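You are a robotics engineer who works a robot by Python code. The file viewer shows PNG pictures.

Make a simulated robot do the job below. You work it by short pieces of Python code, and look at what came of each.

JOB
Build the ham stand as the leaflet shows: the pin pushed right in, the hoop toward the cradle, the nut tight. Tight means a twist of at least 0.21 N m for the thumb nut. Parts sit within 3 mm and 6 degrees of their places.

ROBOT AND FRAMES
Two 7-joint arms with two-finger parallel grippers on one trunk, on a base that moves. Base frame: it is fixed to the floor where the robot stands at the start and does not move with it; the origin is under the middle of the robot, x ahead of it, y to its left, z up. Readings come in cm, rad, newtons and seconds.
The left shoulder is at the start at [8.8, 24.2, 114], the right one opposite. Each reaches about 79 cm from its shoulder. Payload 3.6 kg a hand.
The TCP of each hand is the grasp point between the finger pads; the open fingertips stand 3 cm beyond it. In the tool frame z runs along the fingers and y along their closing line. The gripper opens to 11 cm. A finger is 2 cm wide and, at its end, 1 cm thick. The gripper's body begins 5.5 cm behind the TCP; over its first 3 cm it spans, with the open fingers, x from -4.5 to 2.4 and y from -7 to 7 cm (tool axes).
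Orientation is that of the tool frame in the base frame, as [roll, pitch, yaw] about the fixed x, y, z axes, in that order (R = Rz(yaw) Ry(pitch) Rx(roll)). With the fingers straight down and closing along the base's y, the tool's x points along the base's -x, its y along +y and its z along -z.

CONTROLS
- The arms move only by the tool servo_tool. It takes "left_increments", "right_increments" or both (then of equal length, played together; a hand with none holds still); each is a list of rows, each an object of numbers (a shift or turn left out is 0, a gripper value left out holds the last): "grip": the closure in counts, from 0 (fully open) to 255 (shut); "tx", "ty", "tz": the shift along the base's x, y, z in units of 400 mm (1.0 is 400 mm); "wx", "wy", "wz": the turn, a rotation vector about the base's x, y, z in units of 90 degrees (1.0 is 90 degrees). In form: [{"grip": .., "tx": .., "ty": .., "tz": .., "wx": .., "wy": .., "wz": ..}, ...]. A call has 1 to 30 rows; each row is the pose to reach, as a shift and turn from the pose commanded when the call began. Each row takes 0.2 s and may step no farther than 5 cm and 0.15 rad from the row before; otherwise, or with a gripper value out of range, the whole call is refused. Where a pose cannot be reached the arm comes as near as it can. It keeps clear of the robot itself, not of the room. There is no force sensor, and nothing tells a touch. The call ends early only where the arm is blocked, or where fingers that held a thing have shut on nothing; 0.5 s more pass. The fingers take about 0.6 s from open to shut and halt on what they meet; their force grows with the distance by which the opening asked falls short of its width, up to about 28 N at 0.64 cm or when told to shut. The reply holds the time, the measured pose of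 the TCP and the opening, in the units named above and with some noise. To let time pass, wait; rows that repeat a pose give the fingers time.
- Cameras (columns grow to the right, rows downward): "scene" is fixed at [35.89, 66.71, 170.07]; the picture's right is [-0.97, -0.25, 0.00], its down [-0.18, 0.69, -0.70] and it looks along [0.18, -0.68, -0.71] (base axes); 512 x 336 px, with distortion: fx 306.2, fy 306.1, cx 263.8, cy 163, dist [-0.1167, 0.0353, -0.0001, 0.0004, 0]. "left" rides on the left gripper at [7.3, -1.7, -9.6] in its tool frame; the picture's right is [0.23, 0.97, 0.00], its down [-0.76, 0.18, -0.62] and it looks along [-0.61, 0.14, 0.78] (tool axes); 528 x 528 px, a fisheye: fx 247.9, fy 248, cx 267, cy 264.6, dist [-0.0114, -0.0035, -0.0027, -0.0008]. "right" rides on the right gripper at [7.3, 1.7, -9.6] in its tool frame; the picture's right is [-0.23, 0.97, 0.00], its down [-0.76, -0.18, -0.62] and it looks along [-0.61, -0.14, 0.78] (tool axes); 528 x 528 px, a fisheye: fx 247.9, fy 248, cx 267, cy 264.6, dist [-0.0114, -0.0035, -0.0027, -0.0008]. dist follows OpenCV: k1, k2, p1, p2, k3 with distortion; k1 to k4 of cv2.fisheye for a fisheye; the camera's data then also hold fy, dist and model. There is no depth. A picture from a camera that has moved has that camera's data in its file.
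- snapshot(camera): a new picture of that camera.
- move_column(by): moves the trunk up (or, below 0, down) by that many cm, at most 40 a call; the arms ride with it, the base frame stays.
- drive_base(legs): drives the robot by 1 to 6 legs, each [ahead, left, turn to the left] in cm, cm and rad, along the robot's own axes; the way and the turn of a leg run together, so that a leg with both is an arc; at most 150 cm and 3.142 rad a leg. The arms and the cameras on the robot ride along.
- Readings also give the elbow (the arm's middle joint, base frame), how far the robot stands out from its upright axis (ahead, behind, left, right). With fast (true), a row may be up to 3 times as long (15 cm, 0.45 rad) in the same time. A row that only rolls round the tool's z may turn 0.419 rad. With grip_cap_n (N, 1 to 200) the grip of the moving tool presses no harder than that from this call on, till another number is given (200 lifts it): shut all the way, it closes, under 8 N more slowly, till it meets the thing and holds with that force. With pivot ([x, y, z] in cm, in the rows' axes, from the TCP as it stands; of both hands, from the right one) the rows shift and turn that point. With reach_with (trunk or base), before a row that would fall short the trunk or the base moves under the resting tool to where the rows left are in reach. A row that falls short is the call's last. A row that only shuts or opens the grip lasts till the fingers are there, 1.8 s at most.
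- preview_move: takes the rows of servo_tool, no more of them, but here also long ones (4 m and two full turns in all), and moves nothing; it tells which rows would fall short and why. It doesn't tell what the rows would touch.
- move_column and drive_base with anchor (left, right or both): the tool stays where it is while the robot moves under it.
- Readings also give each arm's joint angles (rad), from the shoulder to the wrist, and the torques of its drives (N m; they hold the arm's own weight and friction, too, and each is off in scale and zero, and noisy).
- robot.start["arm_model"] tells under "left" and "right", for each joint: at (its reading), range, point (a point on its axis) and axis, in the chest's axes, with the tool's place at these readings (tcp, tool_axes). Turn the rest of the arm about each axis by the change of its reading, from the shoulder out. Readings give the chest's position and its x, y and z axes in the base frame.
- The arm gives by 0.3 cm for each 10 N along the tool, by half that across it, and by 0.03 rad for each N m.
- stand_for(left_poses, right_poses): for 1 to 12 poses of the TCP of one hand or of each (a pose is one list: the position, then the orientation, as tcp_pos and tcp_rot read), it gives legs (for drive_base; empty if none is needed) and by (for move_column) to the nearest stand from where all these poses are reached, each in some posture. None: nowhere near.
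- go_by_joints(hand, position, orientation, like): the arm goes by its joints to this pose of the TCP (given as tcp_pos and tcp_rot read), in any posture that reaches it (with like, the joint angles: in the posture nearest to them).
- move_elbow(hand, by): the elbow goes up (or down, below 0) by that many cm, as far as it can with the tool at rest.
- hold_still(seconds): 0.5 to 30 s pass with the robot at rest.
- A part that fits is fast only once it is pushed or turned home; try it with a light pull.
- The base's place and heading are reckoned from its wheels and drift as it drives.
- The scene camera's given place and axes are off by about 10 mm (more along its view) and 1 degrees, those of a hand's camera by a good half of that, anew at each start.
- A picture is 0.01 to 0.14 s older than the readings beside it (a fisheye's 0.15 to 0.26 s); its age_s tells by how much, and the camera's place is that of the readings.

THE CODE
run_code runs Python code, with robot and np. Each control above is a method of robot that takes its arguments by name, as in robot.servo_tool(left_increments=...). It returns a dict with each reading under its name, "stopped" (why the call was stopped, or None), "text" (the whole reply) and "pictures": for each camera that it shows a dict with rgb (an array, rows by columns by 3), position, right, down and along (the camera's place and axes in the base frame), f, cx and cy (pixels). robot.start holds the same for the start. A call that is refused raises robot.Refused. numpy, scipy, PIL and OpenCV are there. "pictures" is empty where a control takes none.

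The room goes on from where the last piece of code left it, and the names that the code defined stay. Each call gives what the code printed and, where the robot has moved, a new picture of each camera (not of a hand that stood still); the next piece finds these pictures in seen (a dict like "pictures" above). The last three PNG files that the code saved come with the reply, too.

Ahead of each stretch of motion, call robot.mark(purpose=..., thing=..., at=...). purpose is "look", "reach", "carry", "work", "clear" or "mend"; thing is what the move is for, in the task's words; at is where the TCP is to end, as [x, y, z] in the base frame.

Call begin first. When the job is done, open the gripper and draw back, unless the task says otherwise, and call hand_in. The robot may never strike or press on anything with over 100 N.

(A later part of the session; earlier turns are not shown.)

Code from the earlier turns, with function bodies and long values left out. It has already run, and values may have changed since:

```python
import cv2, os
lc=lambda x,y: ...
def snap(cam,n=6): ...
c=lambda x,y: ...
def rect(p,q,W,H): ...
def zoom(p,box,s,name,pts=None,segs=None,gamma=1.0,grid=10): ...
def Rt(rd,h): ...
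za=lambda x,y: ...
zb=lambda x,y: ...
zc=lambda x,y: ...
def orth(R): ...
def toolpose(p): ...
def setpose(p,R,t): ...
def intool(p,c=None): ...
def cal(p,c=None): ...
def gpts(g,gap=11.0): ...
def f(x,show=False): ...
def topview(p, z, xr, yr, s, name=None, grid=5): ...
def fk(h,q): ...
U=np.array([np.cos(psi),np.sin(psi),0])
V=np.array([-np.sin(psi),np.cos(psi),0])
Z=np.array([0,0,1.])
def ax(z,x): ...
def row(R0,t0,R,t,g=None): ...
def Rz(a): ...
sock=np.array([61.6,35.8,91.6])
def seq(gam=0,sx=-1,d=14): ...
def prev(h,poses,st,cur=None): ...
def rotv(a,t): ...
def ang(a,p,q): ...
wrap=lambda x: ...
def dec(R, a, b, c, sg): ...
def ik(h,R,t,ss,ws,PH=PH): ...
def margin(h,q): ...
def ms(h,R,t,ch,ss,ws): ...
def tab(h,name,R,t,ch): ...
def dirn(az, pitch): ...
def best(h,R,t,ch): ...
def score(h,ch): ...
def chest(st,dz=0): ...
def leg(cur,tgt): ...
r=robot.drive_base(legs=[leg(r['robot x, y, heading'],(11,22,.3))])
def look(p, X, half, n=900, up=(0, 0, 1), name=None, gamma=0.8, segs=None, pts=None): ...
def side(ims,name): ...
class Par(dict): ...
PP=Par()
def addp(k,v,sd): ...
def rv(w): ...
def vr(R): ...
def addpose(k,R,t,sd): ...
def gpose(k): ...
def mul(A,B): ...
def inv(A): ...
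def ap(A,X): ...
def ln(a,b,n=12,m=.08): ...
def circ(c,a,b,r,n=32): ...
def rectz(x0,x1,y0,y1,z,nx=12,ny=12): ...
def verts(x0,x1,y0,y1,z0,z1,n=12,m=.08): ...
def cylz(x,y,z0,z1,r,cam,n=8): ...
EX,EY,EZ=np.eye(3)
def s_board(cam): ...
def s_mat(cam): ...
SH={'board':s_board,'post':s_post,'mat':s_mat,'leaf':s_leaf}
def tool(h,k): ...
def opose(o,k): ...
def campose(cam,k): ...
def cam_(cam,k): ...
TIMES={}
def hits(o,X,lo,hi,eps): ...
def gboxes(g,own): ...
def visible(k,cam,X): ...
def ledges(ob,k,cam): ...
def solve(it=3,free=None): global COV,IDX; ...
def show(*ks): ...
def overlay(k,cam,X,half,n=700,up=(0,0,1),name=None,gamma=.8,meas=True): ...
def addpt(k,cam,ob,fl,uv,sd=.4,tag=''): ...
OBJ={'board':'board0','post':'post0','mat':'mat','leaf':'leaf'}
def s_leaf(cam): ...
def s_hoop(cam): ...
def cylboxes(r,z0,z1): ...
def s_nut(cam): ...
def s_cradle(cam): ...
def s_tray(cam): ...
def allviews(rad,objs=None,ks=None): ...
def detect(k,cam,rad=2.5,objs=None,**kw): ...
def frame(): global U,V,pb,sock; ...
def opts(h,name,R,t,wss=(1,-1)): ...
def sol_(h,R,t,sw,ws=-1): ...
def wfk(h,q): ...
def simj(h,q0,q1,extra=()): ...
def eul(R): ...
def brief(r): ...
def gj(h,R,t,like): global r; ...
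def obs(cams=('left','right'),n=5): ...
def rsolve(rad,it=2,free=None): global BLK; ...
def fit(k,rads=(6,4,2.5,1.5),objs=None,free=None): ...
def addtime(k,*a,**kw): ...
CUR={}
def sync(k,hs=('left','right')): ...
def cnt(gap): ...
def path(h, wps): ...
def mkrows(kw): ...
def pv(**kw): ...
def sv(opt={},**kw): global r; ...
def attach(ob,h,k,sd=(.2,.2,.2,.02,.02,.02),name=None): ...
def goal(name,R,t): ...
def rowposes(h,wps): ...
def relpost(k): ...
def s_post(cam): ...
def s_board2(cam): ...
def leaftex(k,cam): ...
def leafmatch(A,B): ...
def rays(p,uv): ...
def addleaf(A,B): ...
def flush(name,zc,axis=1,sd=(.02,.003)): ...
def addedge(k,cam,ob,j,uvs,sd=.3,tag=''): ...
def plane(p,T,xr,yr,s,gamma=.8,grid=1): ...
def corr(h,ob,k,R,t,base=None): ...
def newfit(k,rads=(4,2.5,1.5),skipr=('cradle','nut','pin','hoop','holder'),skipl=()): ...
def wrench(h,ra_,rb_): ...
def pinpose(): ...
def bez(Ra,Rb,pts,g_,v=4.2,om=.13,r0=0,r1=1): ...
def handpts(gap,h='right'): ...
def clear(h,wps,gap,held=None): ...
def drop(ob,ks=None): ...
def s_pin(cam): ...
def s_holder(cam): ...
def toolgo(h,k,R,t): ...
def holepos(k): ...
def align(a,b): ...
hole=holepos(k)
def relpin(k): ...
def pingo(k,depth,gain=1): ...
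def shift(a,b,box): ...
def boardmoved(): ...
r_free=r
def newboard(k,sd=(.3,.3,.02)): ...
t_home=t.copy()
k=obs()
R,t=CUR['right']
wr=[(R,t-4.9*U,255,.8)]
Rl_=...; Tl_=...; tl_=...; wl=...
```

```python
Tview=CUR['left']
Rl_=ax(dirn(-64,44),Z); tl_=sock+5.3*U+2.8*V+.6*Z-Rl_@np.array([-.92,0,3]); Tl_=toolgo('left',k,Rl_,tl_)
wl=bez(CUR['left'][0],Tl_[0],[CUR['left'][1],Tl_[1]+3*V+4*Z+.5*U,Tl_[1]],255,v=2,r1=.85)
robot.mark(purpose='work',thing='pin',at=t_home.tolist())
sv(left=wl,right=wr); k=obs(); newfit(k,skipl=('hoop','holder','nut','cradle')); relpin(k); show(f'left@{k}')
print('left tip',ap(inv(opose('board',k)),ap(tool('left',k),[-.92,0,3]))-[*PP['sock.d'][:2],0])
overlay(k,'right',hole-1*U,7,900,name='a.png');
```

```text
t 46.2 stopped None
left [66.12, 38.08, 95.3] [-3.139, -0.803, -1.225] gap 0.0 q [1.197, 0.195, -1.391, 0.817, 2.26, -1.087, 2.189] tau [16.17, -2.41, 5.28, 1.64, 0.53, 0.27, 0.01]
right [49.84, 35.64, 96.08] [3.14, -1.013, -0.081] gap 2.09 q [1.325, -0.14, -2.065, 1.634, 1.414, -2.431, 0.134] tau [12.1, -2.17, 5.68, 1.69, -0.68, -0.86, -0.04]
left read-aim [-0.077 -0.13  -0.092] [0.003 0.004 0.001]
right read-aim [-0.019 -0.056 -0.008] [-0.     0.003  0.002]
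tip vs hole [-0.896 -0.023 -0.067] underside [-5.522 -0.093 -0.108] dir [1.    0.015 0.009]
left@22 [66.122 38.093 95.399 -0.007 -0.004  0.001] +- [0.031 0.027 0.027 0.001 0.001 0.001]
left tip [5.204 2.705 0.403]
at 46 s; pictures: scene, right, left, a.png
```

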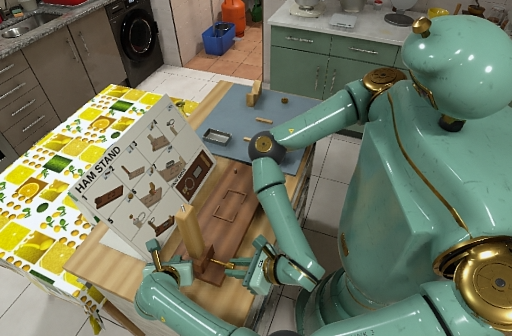

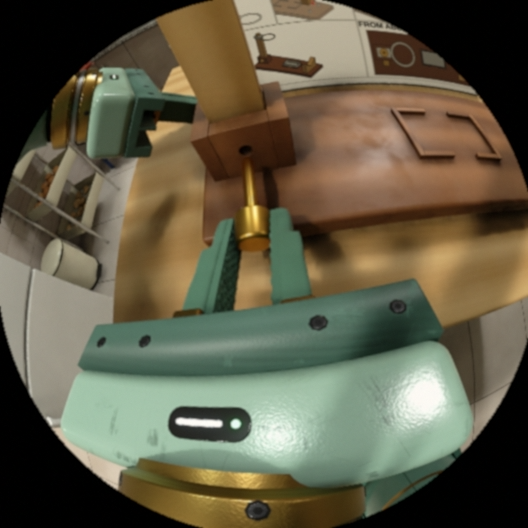

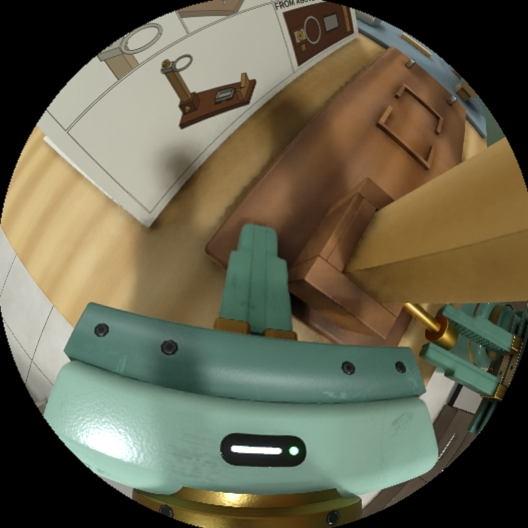

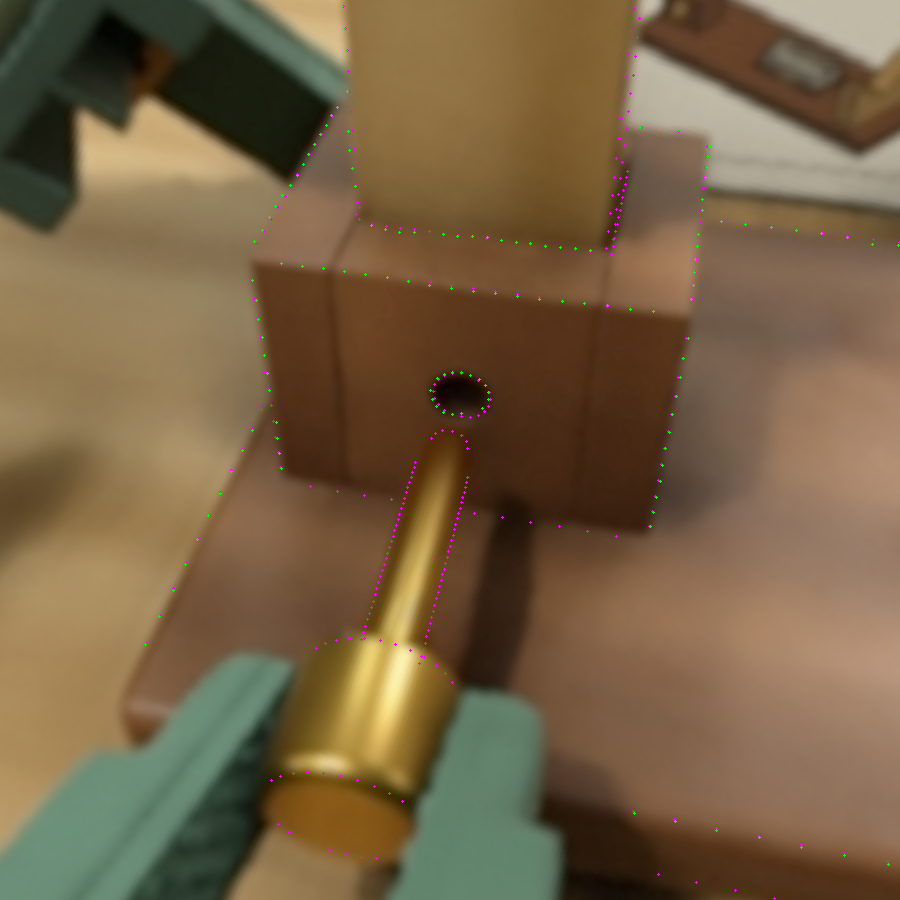

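```python
r_l=r; R,t=CUR['right']; Rl2,tl2=CUR['left']
sv(left=[(Rl2,tl2-.95*Z,255,.32)],right=[(R,t+.8*U+.18*Z,255,1),(R,t+2*U+.18*Z,255,.6)]); Fl,_=wrench('left',r_l,r); F,M=wrench('right',r_free,r)
if F[0]<6:
    sv(right=[(R,t_home,255,.75)]); F,M=wrench('right',r_free,r); wrench('left',r_l,r)
k=obs(); newboard(k); newfit(k,skipl=('hoop','holder','nut','cradle')); relpin(k); show(OBJ['board'])
```

```text
t 47.8 stopped None
left [66.19, 38.07, 95.36] [-3.133, -0.817, -1.225] gap 0.0 q [1.187, 0.185, -1.374, 0.789, 2.271, -1.093, 2.159] tau [7.78, -0.17, -0.04, -0.65, -1.48, -1.04, 0.01]
right [51.91, 35.47, 96.08] [3.14, -1.013, -0.083] gap 2.09 q [1.34, -0.108, -2.058, 1.611, 1.339, -2.342, 0.038] tau [13.23, -2.32, 6.1, 1.76, -0.82, -0.84, -0.11]
left read-aim [-0.007 -0.14   0.918] [-0.009 -0.004  0.006]
right read-aim [ 0.062 -0.012 -0.188] [-0.     0.003  0.   ]
hand pushes (u,v,z) F [ -4.3  -0.3 -13.9] M [ 0.65 -0.22  0.52]
hand pushes (u,v,z) F [1.1 1.6 0.2] M [-0.07  0.37  0.13]
t 49.4 stopped None
left [66.15, 38.05, 95.36] [-3.13, -0.818, -1.226] gap 0.0 q [1.187, 0.185, -1.374, 0.787, 2.271, -1.093, 2.159] tau [7.94, -0.74, -0.1, 0.0, -1.37, -0.96, -0.03]
right [55.23, 35.29, 96.03] [3.138, -1.013, -0.083] gap 2.09 q [1.363, -0.068, -2.056, 1.557, 1.236, -2.19, -0.105] tau [14.21, -0.74, 6.1, 0.4, -1.18, -0.93, -0.1]
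right read-aim [-0.347  0.203 -0.058] [-0.001  0.003 -0.001]
hand pushes (u,v,z) F [ 6.1  3.  -0.9] M [-0.02  0.52  0.2 ]
hand pushes (u,v,z) F [ -6.6  -1.9 -13. ] M [ 0.84 -0.57  0.88]
tip vs hole [ 4.542  0.077 -0.032] underside [-0.083  0.003 -0.08 ] dir [1.    0.016 0.01 ]
board23 [59.431 18.22  92.262  0.     0.     0.001] +- [0.028 0.031 0.032 0.    0.    0.001]
at 49 s; pictures: scene, right
```

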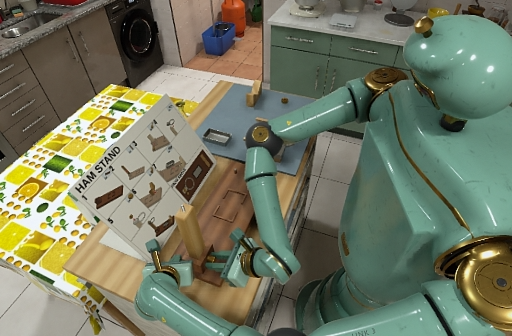

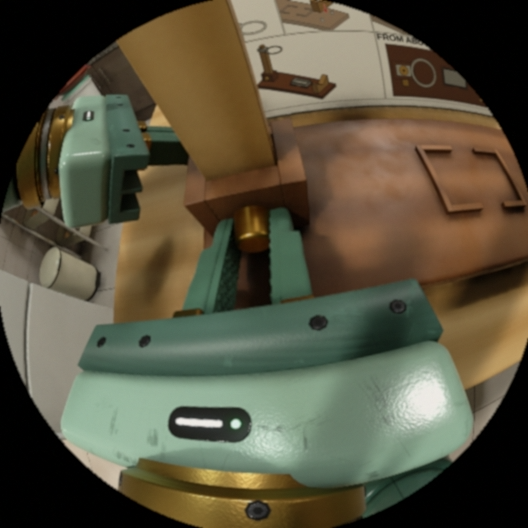

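```python
Rl2,tl2=CUR['left']; k0=k
sv(left=[(Rl2,tl2-.3*Z,255,.3)],right=[(R,t_home+.9*U+.1*Z,255,.25)]); F,M=wrench('right',r_free,r); wrench('left',r_l,r)
k=obs(); newboard(k); newfit(k,skipl=('hoop','holder','nut','cradle')); relpin(k); show(OBJ['board'])
pic=lambda k,c_:TIMES[k]['pic'][c_]
def pinrel(k0,k):
    print('socket shift in right pic',shift(pic(k0,'right'),pic(k,'right'),(182,165,215,222)),'pin head',shift(pic(k0,'right'),pic(k,'right'),(238,215,268,248)))
pinrel(k0,k); pinrel(19,k); pinrel(18,k)
side([zoom(pic(k_,'right'),(180,150,320,270),4,'x.png') for k_ in (18,k0,k)],'a.png'); os.remove('x.png')
```

```text
t 50.4 stopped None
left [66.03, 38.06, 95.24] [-3.127, -0.826, -1.229] gap 0.0 q [1.183, 0.18, -1.367, 0.778, 2.274, -1.093, 2.149] tau [4.94, -0.24, -1.97, -1.47, -2.16, -1.48, -0.03]
right [55.37, 35.23, 96.16] [-3.139, -1.0, -0.089] gap 2.09 q [1.367, -0.059, -2.051, 1.559, 1.23, -2.168, -0.122] tau [21.01, 5.69, 5.86, -5.3, -3.0, -3.13, -0.3]
left read-aim [-0.167 -0.15   1.098] [-0.016 -0.011  0.006]
right read-aim [-1.102  0.239 -0.028] [ 0.003  0.016 -0.002]
hand pushes (u,v,z) F [23.3  4.4  1.8] M [-0.29  0.26  0.13]
hand pushes (u,v,z) F [ -2.   -1.  -20.2] M [0.73 0.06 0.24]
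tip vs hole [ 4.553  0.075 -0.074] underside [-0.072  0.012 -0.071] dir [ 1.     0.014 -0.001]
board24 [59.435 18.224 92.261  0.     0.    -0.   ] +- [0.028 0.03  0.031 0.    0.    0.001]
socket shift in right pic [0.462 0.968] pin head [0.025 0.312]
socket shift in right pic [-0.348  0.83 ] pin head [0.266 0.402]
socket shift in right pic [-0.737  1.343] pin head [0.212 0.562]
at 50 s; pictures: scene, a.png
```

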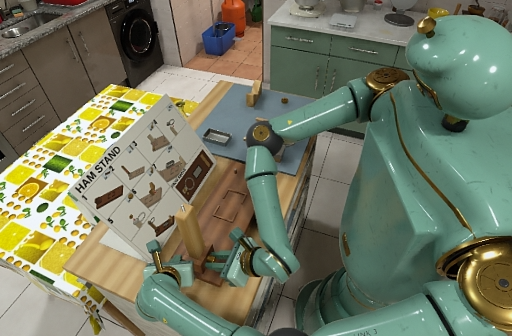

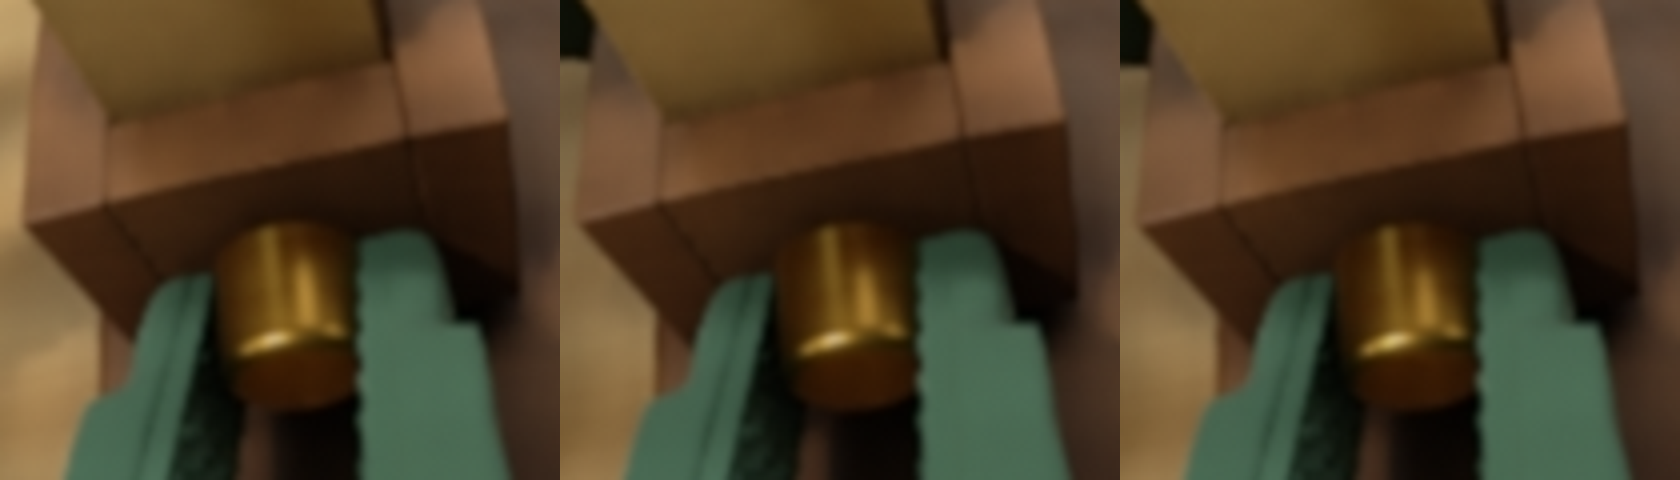

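```python
for k_ in (22,23,24): print('left tip',ap(inv(opose('board',k_)),ap(tool('left',k_),[-.92,0,3]))-[*PP['sock.d'][:2],0], TIMES[k_]['rd']['left_tcp_pos'])
for k_ in (18,19,20,23,24): print('right corner',ap(inv(opose('board',k_)),ap(tool('right',k_),[[.92,1.05,3],[.92,-1.05,3]]))[:,0]-ap(inv(opose('board',k_)),holepos(k_))[0])
ims=[]
for k_ in (15,18,20,21):
    T=opose('pin',k_); T=(np.array([-T[0][:,2],Z,np.cross(-T[0][:,2],Z)]).T,T[1]); n_=cam_('left',k_)['position']-T[1]; n_-=T[0][:,0]*(n_@T[0][:,0]); T=(ax(n_,T[0][:,0]),T[1])
    ims.append(plane(cam_('left',k_),T,(-3.2,.8),(-2.5,2.5),90,gamma=.6,grid=.5))
side(ims,'a.png')
side([look(cam_('left',k_),holepos(k_)-2*U,4,600,gamma=.6) for k_ in (22,24)],'b.png')
```

```text
left tip [5.198 2.705 0.395] [66.12, 38.08, 95.3]
left tip [5.378 2.708 0.368] [66.15, 38.05, 95.36]
left tip [5.257 2.691 0.37 ] [66.03, 38.06, 95.24]
right corner [-0.317 -0.348]
right corner [-0.207 -0.244]
right corner [-0.202 -0.239]
right corner [-0.225 -0.275]
right corner [-0.213 -0.257]
at 50 s; pictures: a.png, b.png
```

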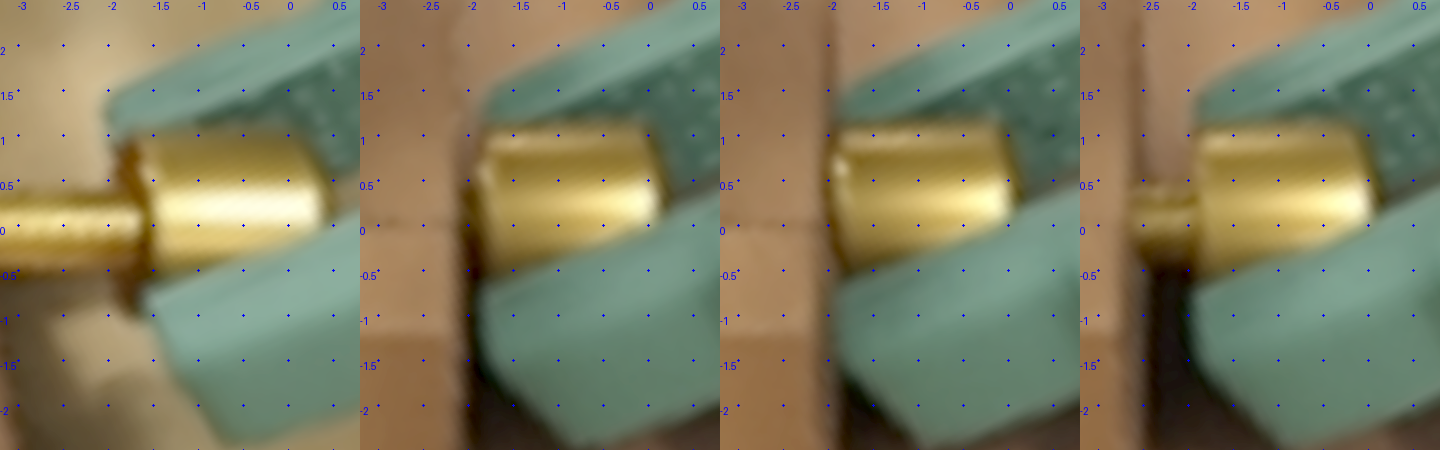

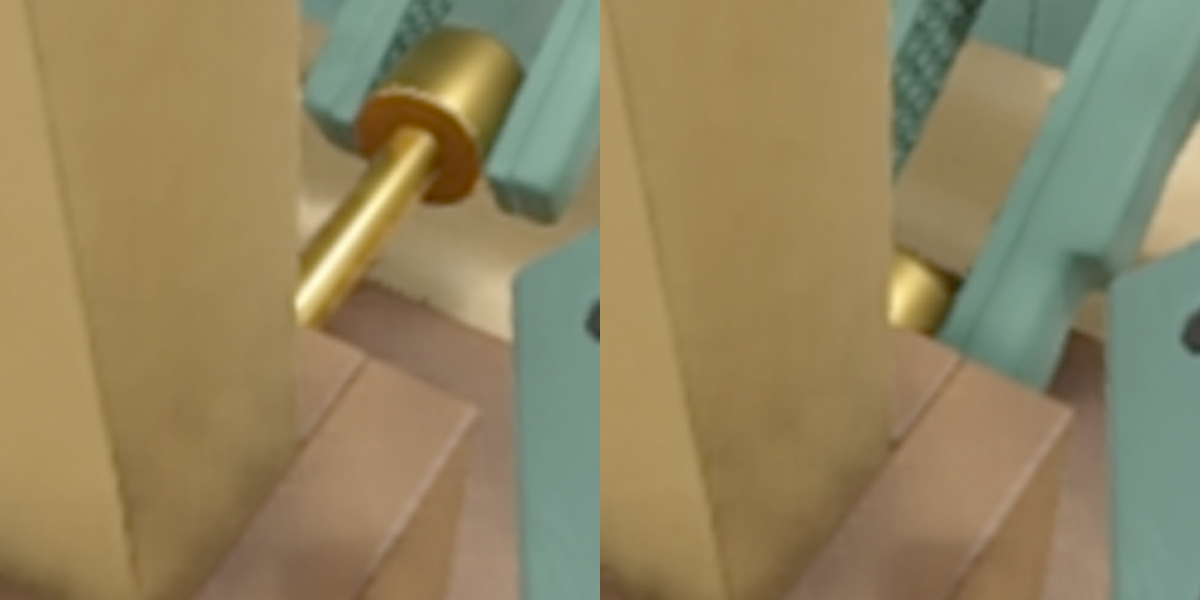

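```python
k0=k
sv(right=[(R,t_home-.25*U+.05*Z,255,.4)]); wrench('right',r_free,r)
sv(dict(grip_cap_n=2),right=[(R,t_home-.25*U+.05*Z,255,1),(R,t_home-.85*U+.05*Z,255,.15)]); wrench('right',r_free,r)
k=obs(); newfit(k,skipl=('hoop','holder','nut','cradle','pin')); relpin(k); pinrel(k0,k)
side([zoom(pic(k_,'right'),(180,150,320,270),4,'x.png') for k_ in (k0,k,21)],'a.png'); os.remove('x.png')
side([look(cam_('left',k_),holepos(k_)-2*U,4,600,gamma=.6) for k_ in (k0,k)],'b.png')
```

```text
t 51.3 stopped None
left [66.26, 38.22, 95.22] [-3.131, -0.826, -1.229] gap 0.0 q [1.183, 0.182, -1.367, 0.782, 2.276, -1.094, 2.149] tau [4.08, 0.04, -2.37, -2.15, -2.45, -1.53, -0.13]
right [55.33, 35.19, 96.2] [3.139, -1.011, -0.082] gap 2.09 q [1.363, -0.065, -2.053, 1.564, 1.236, -2.196, -0.105] tau [13.4, -2.16, 6.02, 0.92, -1.05, -1.17, 0.05]
right read-aim [0.002 0.076 0.062] [-0.001  0.005  0.001]
hand pushes (u,v,z) F [ 1.3  3.4 -0.8] M [-0.24 -0.27 -0.47]
t 53.1 stopped None
left [66.15, 38.14, 95.21] [-3.13, -0.826, -1.226] gap 0.0 q [1.183, 0.187, -1.367, 0.787, 2.272, -1.089, 2.15] tau [4.23, 0.99, -2.7, -1.24, -2.43, -1.68, -0.09]
right [54.7, 35.24, 95.98] [-3.141, -1.012, -0.081] gap 2.18 q [1.356, -0.072, -2.053, 1.569, 1.248, -2.22, -0.082] tau [13.48, -1.36, 6.08, 1.37, -0.76, -0.86, 0.03]
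right read-aim [-0.032  0.062 -0.158] [0.001 0.004 0.004]
hand pushes (u,v,z) F [2.1 0.1 0.8] M [0.04 0.45 0.05]
tip vs hole [3.891 0.098 0.014] underside [-0.734  0.018 -0.035] dir [1.    0.017 0.011]
socket shift in right pic [ 0.964 -8.963] pin head [ 0.388 -0.823]
at 53 s; pictures: scene, right, a.png, b.png
```

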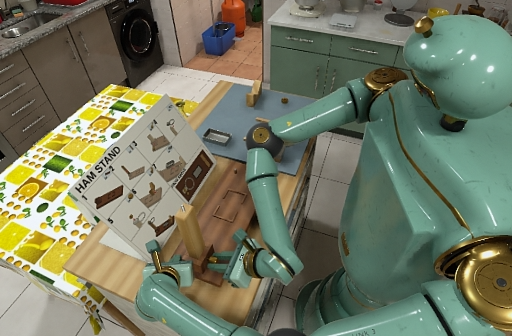

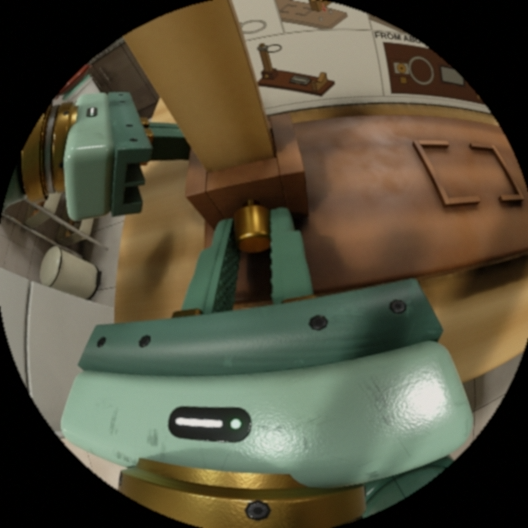

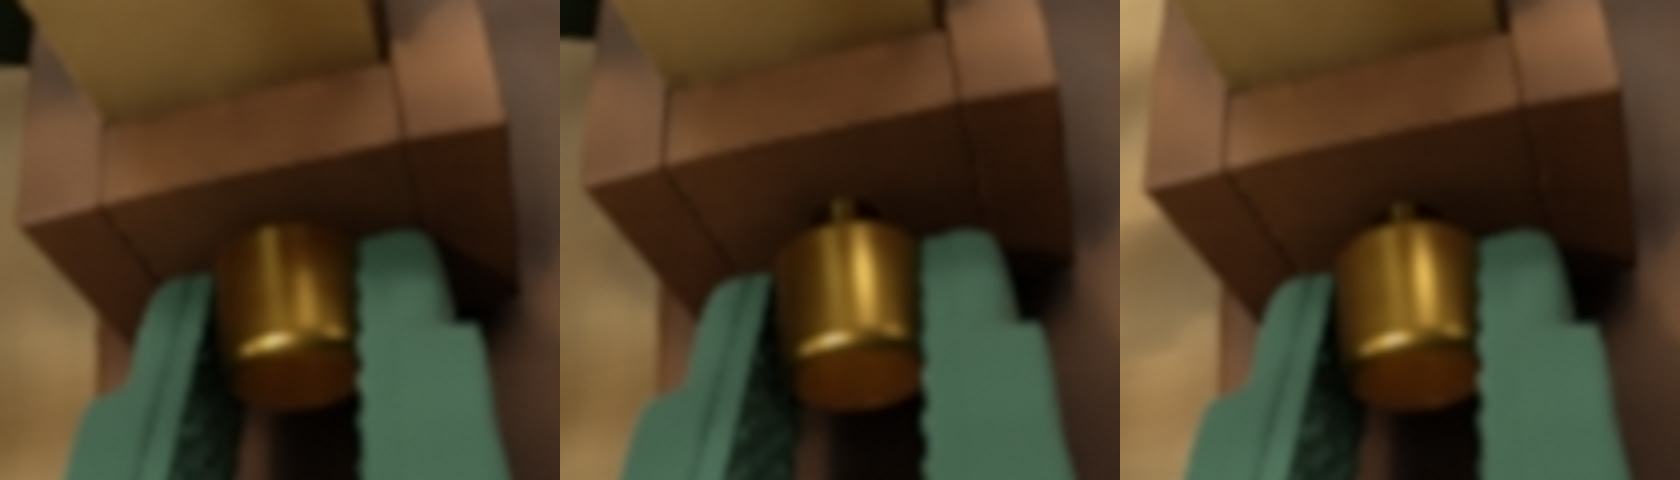

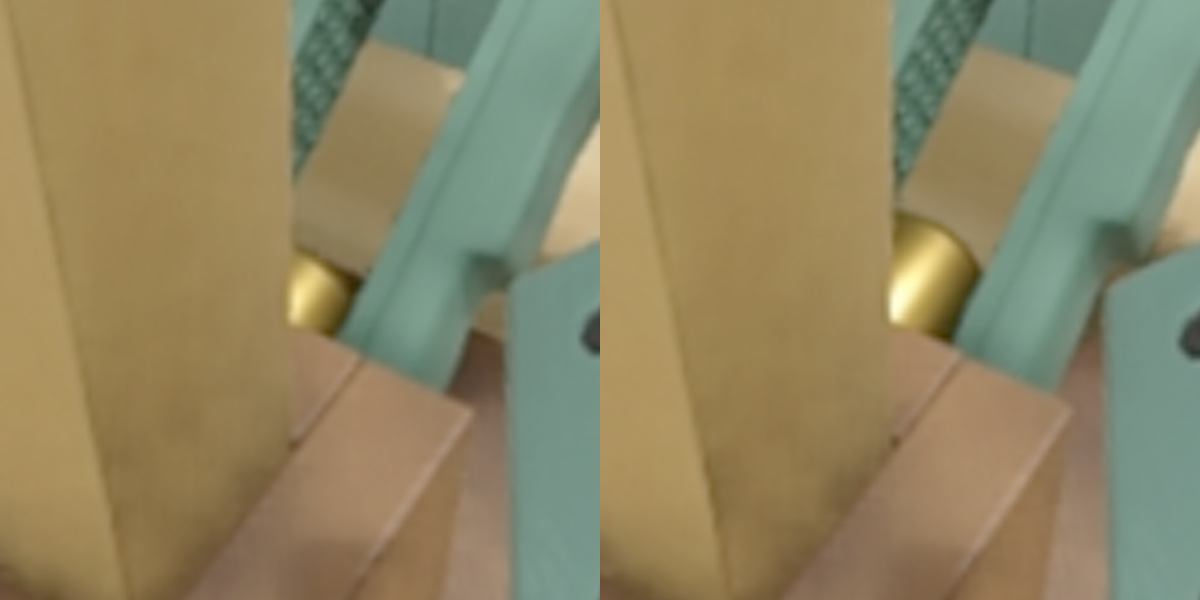

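```python
t1=t_home-3.3*U-.1*Z
sv(dict(grip_cap_n=200),right=[(R,CUR['right'][1],cnt(3),1),(R,t1,cnt(3),1.3),(R,t1,255,1),(R,t_home-2.1*U-.1*Z,255,.4),(R,t_home-1.05*U-.05*Z,255,.27)]); wrench('right',r_free,r)
addpose('pin.b',ax(EX,EZ),ap(inv(opose('board',k)),holepos(k))-[2.07,0,0],[.3,.03,.03,.01,.01,.01]); OBJ['pin']=('board','pin.b')
k=obs(); newfit(k,skipl=('hoop','holder','nut','cradle','pin')); print('right corner',ap(inv(opose('board',k)),ap(tool('right',k),[.92,0,3]))-ap(inv(opose('board',k)),holepos(k)))
side([look(cam_('left',k_),holepos(k_)-2*U,2.5,600,gamma=.6) for k_ in (24,k)],'b.png')
side([overlay(k_,'right',holepos(k_)-1*U,3,600,gamma=.6) for k_ in (24,k)],'a.png')
```

```text
t 56.4 stopped None
left [66.0, 38.13, 95.15] [-3.126, -0.824, -1.229] gap 0.0 q [1.182, 0.185, -1.368, 0.785, 2.271, -1.089, 2.15] tau [5.47, -0.36, -1.87, -1.03, -2.03, -1.5, 0.0]
right [53.41, 35.26, 95.95] [3.141, -1.002, -0.08] gap 0.0 q [1.342, -0.079, -2.047, 1.585, 1.267, -2.248, -0.058] tau [20.54, 5.53, 5.98, -5.46, -3.13, -2.83, -0.09]
right read-aim [-1.123  0.06  -0.088] [0.001 0.014 0.004]
hand pushes (u,v,z) F [24.2  6.8 -1.1] M [-0.07  0.16  0.09]
right corner [-2.18  -0.09   0.078]
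at 56 s; pictures: scene, right, b.png, a.png
```

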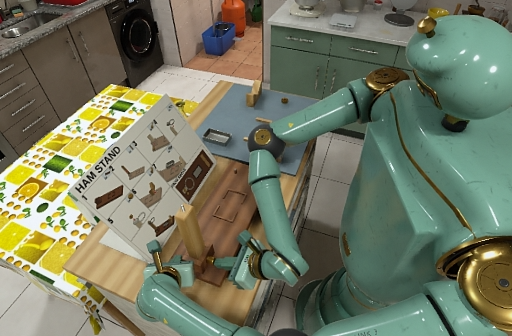

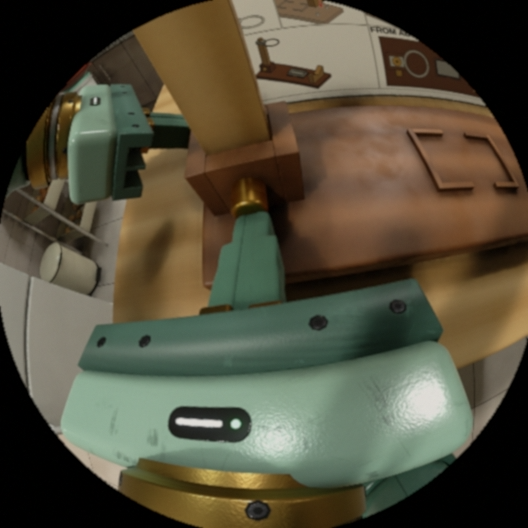

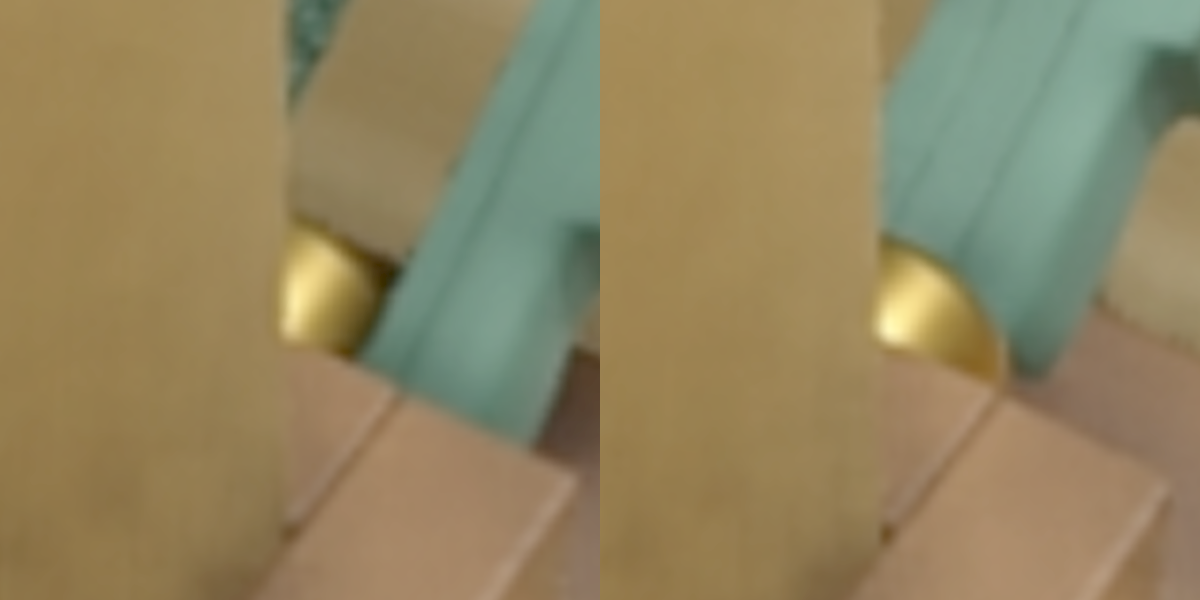

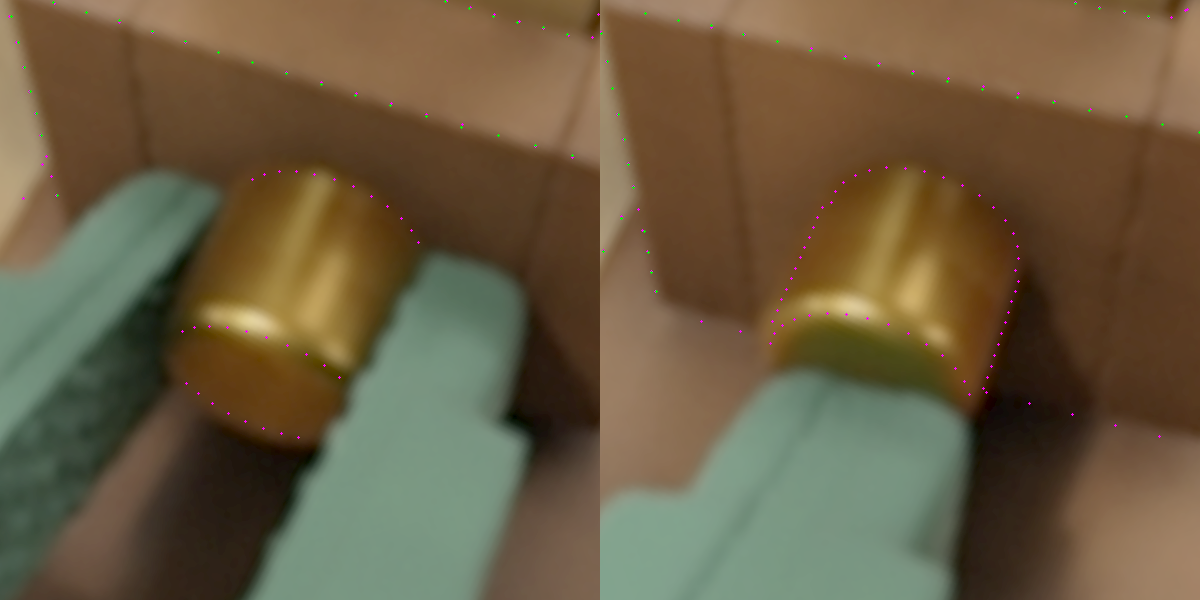

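```python
k0=k; t2=t_home-.75*U
sv(right=[(R,t_home-2.6*U,255,.6),(R,t_home-2.6*U,cnt(3),1),(R,t2,cnt(3),1)])
sv(dict(grip_cap_n=2),right=[(R,t2,255,1),(R,t2-.6*U,255,.15)]); wrench('right',r_free,r)
k=obs(); newfit(k,skipl=('hoop','holder','nut','cradle','pin')); print('right corner',ap(inv(opose('board',k)),ap(tool('right',k),[.92,0,3]))-ap(inv(opose('board',k)),holepos(k)))
side([look(cam_('left',k_),holepos(k_)-2*U,2.5,600,gamma=.6) for k_ in (k0,k)],'b.png')
side([overlay(k_,'right',holepos(k_)-1*U,3,600,gamma=.6) for k_ in (k0,k)],'a.png')
```

```text
t 58.2 stopped None
left [66.21, 38.12, 95.34] [-3.128, -0.826, -1.229] gap 0.0 q [1.183, 0.187, -1.367, 0.789, 2.272, -1.091, 2.15] tau [4.02, 0.04, -2.37, -2.1, -2.46, -1.69, -0.09]
right [54.9, 35.05, 96.08] [-3.141, -1.01, -0.084] gap 3.02 q [1.353, -0.061, -2.042, 1.574, 1.239, -2.22, -0.091] tau [13.69, -1.62, 5.99, 1.44, -0.72, -0.77, -0.02]
right read-aim [ 0.069 -0.118 -0.008] [0.001 0.006 0.001]
t 60.2 stopped None
left [66.19, 38.12, 95.34] [-3.13, -0.826, -1.229] gap 0.0 q [1.183, 0.187, -1.367, 0.789, 2.274, -1.091, 2.15] tau [4.39, 0.56, -2.73, -1.66, -2.51, -1.52, -0.05]
right [54.2, 35.14, 96.09] [-3.136, -1.015, -0.085] gap 2.09 q [1.342, -0.072, -2.044, 1.578, 1.25, -2.25, -0.065] tau [11.83, -1.51, 5.47, 2.06, -0.26, -0.33, -0.02]
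right read-aim [-0.035 -0.092  0.002] [0.003 0.    0.005]
hand pushes (u,v,z) F [ 0.7 -1.2 -1.5] M [0.12 0.59 0.27]
right corner [-1.283 -0.055  0.266]
at 60 s; pictures: scene, right, b.png, a.png
```

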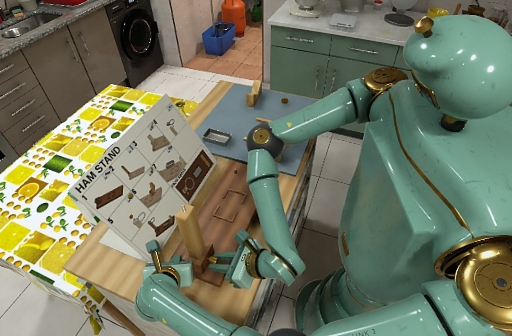

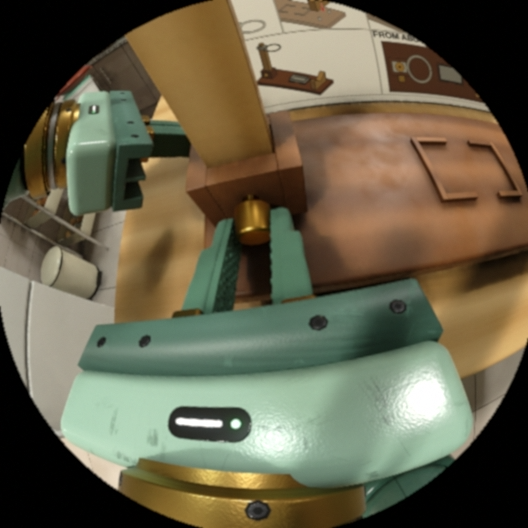

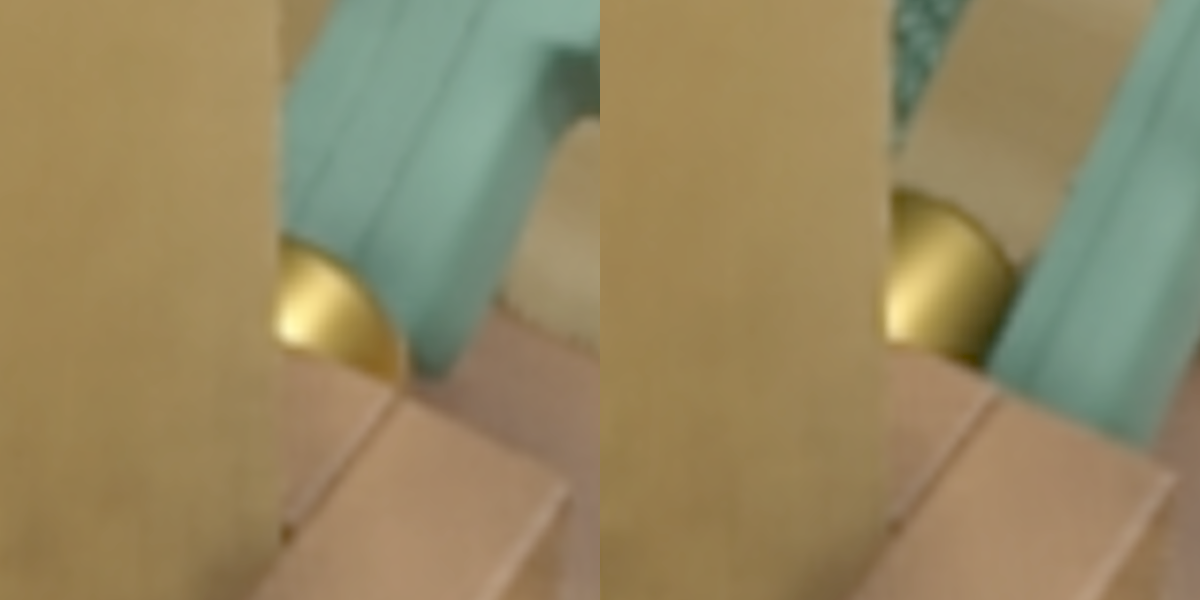

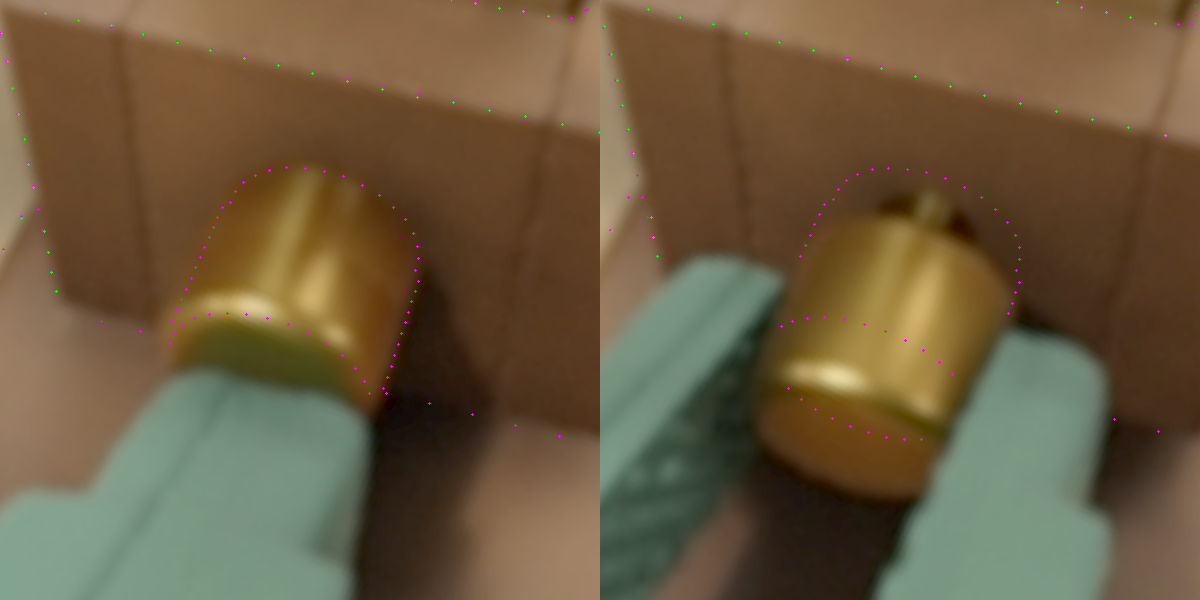

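```python
drop('pin',[k])
sv(dict(grip_cap_n=200),right=[(R,CUR['right'][1],255,1),(R,t_home+.6*U+.05*Z,255,.33)]); wrench('right',r_free,r)
robot.mark(purpose='clear',thing='pin',at=(t_home-4*U+2*Z).tolist())
Rl2,tl2=CUR['left']
sv(right=[(R,t_home-.45*U,255,.55),(R,t_home-.45*U,cnt(3.5),1),(R,t_home-3.5*U+2*Z,cnt(5),1.9)])
k=obs(); newfit(k,skipl=('hoop','holder','nut','cradle','pin'))
side([look(cam_('left',k_),holepos(k_)-2*U,2.5,600,gamma=.6) for k_ in (k0,k)],'b.png')
side([overlay(k_,'right',holepos(k_)-1*U,3,600,gamma=.6) for k_ in (k0,k)],'a.png')
frame(); show('hoop0','hoop.d','post.b')
Th=gpose('hoop0'); Rh=ax(-Z,-Th[0][:,1]); th=ap(Th,[0,-.7,1.7])
R,t=CUR['right']
wr=bez(R,Rh,[t,t+6*Z-2*U-8*V,[66,8,108],th+9*Z+3*U,th+4.5*Z],cnt(6),v=3.6,r0=.05,r1=.95)
Rv2=ax(dirn(-70,10),Z); tv2=sock-3*U+8.5*V+17*Z
wl=[(Rl2,tl2+2*Z,255,1)]+bez(Rl2,Rv2,[tl2+2*Z,tl2+8*Z+5*V,tv2],255,v=2.2,r0=.15)
pv(left=wl,right=wr); clear('right',wr,6); clear('left',wl[1:],0);
```

```text
t 62.0 stopped None
left [65.96, 38.06, 95.28] [-3.128, -0.824, -1.229] gap 0.0 q [1.182, 0.185, -1.368, 0.785, 2.271, -1.089, 2.15] tau [5.6, 0.54, -1.33, -0.56, -2.01, -1.52, 0.0]
right [54.89, 35.18, 96.18] [3.141, -0.999, -0.082] gap 2.03 q [1.354, -0.058, -2.035, 1.566, 1.232, -2.192, -0.119] tau [19.39, 5.7, 5.47, -5.1, -2.75, -2.26, -0.18]
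right read-aim [-1.284  0.157  0.042] [0.001 0.017 0.002]
hand pushes (u,v,z) F [24.4  5.6 -3.1] M [0.03 0.49 0.42]
t 63.7 stopped None
left [66.06, 38.16, 95.26] [-3.129, -0.827, -1.227] gap 0.0 q [1.182, 0.185, -1.367, 0.785, 2.274, -1.091, 2.149] tau [4.53, 0.3, -2.87, -1.52, -2.44, -1.59, -0.01]
right [51.94, 35.56, 98.15] [3.134, -1.013, -0.076] gap 4.96 q [1.372, -0.094, -2.021, 1.651, 1.395, -2.393, 0.047] tau [13.24, -1.62, 6.08, 1.11, -0.69, -0.7, -0.07]
right read-aim [-0.157  0.098  0.062] [-0.004  0.003  0.002]
hoop0 [49.428 -9.598 95.321  0.     0.    -0.016] +- [0.034 0.04  0.038 0.    0.    0.004]
hoop.d [ 3.355  4.737  1.924 -7.038 -0.24   4.255  0.134  0.361] +- [0.021 0.043 0.029 0.041 0.031 0.022 0.007 0.022]
post.b [-0.06  16.381  0.102 -0.002 -0.001  0.006] +- [0.009 0.017 0.042 0.001 0.001 0.001]
[16, 16] every row is in reach
{'board': 3.6, 'post': 3.6, 'leaf': 15.2, 'hoop': 3.2, 'pin': 2.8, 'nut': 28.0, 'cradle': 26.2, 'tray': 15.3, 'holder': 18.1, 'left': 3.8, 'zmin': 97.3}
{'board': 1.0, 'post': 2.4, 'leaf': 8.0, 'hoop': 46.3, 'pin': 4.1, 'nut': 80.0, 'cradle': 73.6, 'tray': 47.1, 'holder': 68.9, 'right': 3.7, 'zmin': 95.0}
at 64 s; pictures: scene, right, b.png, a.png
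```

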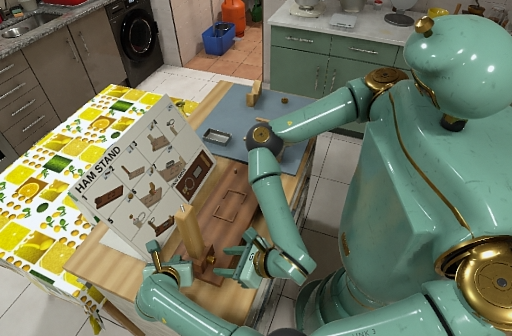

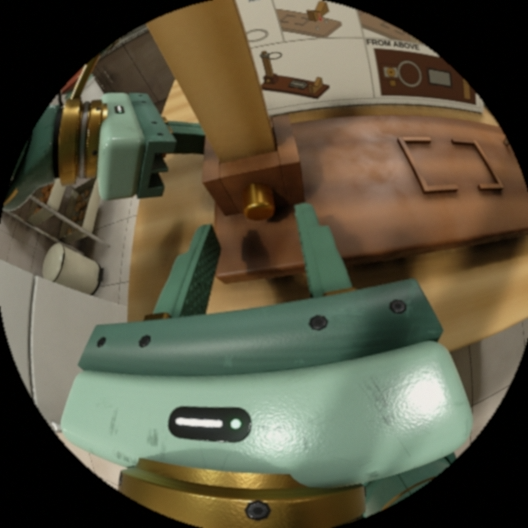

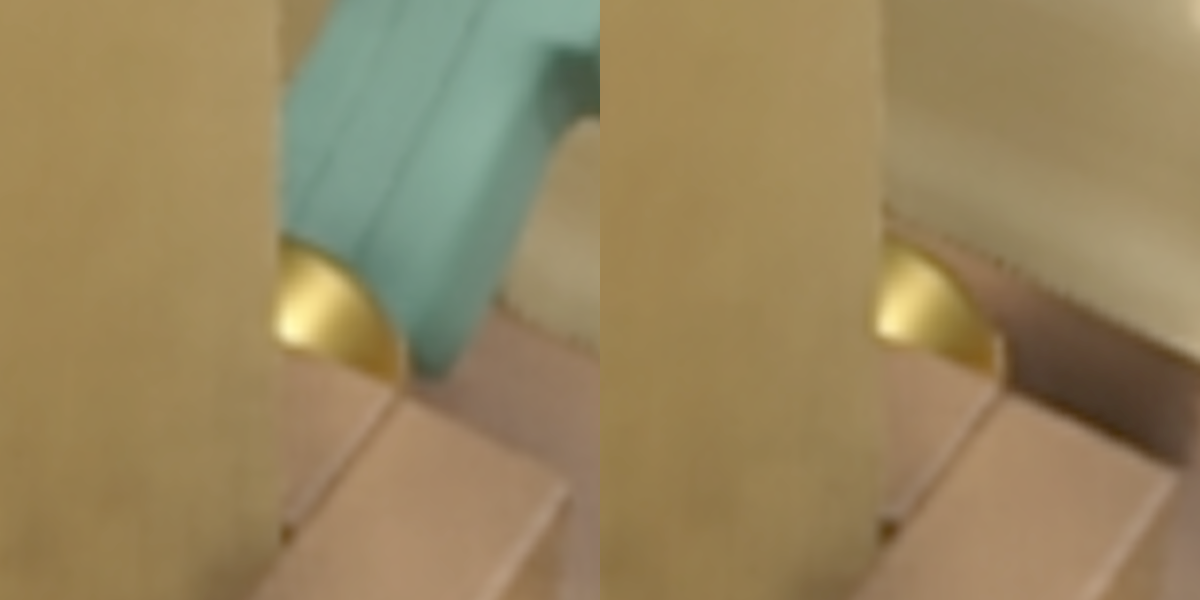

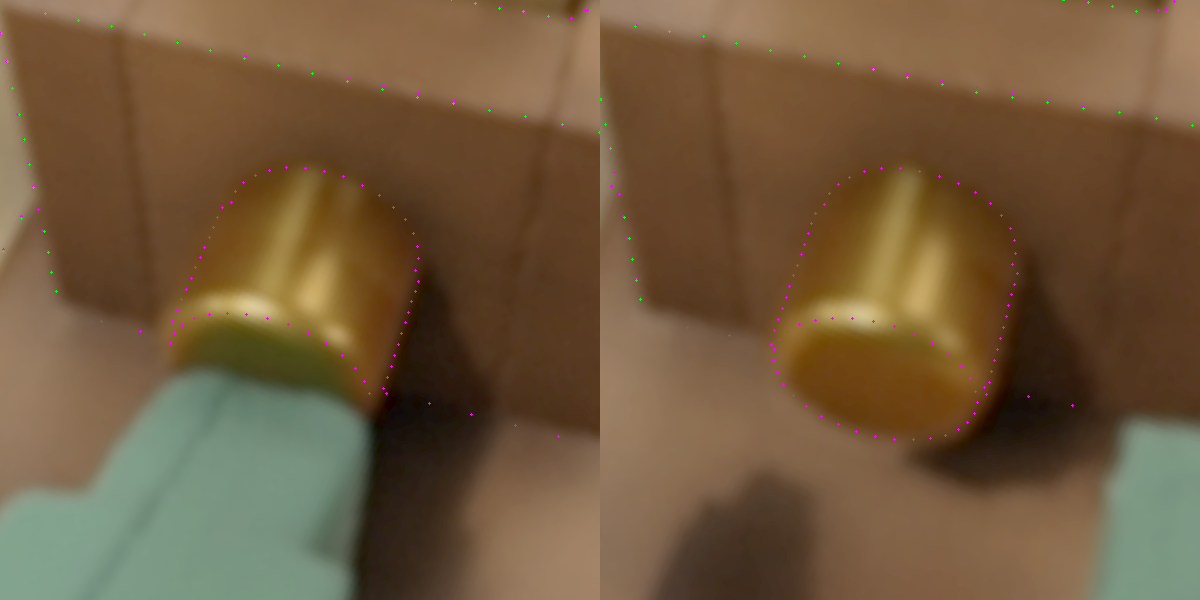

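```python
robot.mark(purpose='reach',thing='hoop',at=th.tolist())
sv(left=wl,right=wr); addpose('post.b2',*gpose('post.b'),[.03,.03,.03,.01,.01,.02]); OBJ['post']=('board','post.b2')
def s_hoop(cam):
    a,b,h,ry,rz,R_,rr,hr=PP['hoop.d']; a/=2;b/=2; rr=.3
    t=np.linspace(0,2*np.pi,60)+np.pi/2; cc=np.stack([R_*np.cos(t),ry+R_*np.sin(t),rz+0*t],1); tg=np.stack([-np.sin(t),np.cos(t),0*t],1)
    n=np.cross(tg,cam-cc); n/=np.linalg.norm(n,axis=1)[:,None]
    E=rectz(-a,a,-b,b,0,12,16)+rectz(-a,a,-b,b,-h,12,16)+verts(-a,a,-b,b,-h,0,8)+[circ([0,0,0],EX,EY,hr,20),cc+rr*n,cc-rr*n]
    return E,[],[([-a,-b,-h],[a,b,0])]
SH['hoop']=s_hoop; drop('hoop')
k=obs(('left','right','scene')); newboard(k,(.05,.05,.004)); newfit(k,(6,4,2.5,1.5),skipr=('pin',),skipl=('hoop','holder','nut','cradle','pin'))
allviews(2,('hoop',),[0,1,2,3]); solve(2)
show('hoop0','hoop.d','post.b2','post.d',f'right@{k}',f'left@{k}')
overlay(k,'right',PP['hoop0'][:3]-3*V,8,1000,name='a.png'); overlay(k,'left',sock+22*Z,5,800,name='b.png');
```

```text
t 68.1 stopped None
left [59.01, 43.25, 109.38] [3.118, -1.396, -1.307] gap 0.0 q [0.915, 0.499, -0.822, 1.274, 2.599, -1.37, 2.147] tau [14.28, 0.13, 6.31, 3.99, 1.01, 0.51, -0.02]
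right [49.33, -10.08, 101.27] [-3.141, 0.004, -1.675] gap 5.93 q [1.363, 1.689, -1.658, 2.299, 1.791, -1.518, -0.082] tau [5.02, 3.53, 5.74, 1.37, -0.06, -0.01, -0.07]
left read-aim [-0.092 -0.038  0.126] [-0.001  0.004 -0.002]
right read-aim [-0.025  0.214 -0.251] [ 0.004 -0.001  0.001]
hoop0 [49.459 -9.393 95.1    0.     0.    -0.008] +- [0.039 0.048 0.075 0.    0.    0.003]
hoop.d [ 3.438  4.792  1.563 -7.043 -0.726  4.343  0.3    0.378] +- [0.021 0.042 0.051 0.038 0.072 0.012 0.05  0.012]
post.b2 [-0.011 16.4    0.114 -0.007 -0.    -0.   ] +- [0.025 0.028 0.026 0.002 0.002 0.006]
post.d [ 2.597  3.965 22.906  2.728  0.416  0.209  1.782] +- [0.005 0.006 0.032 0.039 0.018 0.006 0.3  ]
right@29 [ 49.508  -9.97  101.29   -0.004   0.003   0.002] +- [0.035 0.044 0.034 0.002 0.001 0.001]
left@29 [ 59.066  43.358 109.284   0.002   0.002  -0.001] +- [0.035 0.032 0.04  0.001 0.001 0.001]
at 68 s; pictures: scene, right, left, a.png, b.png
```

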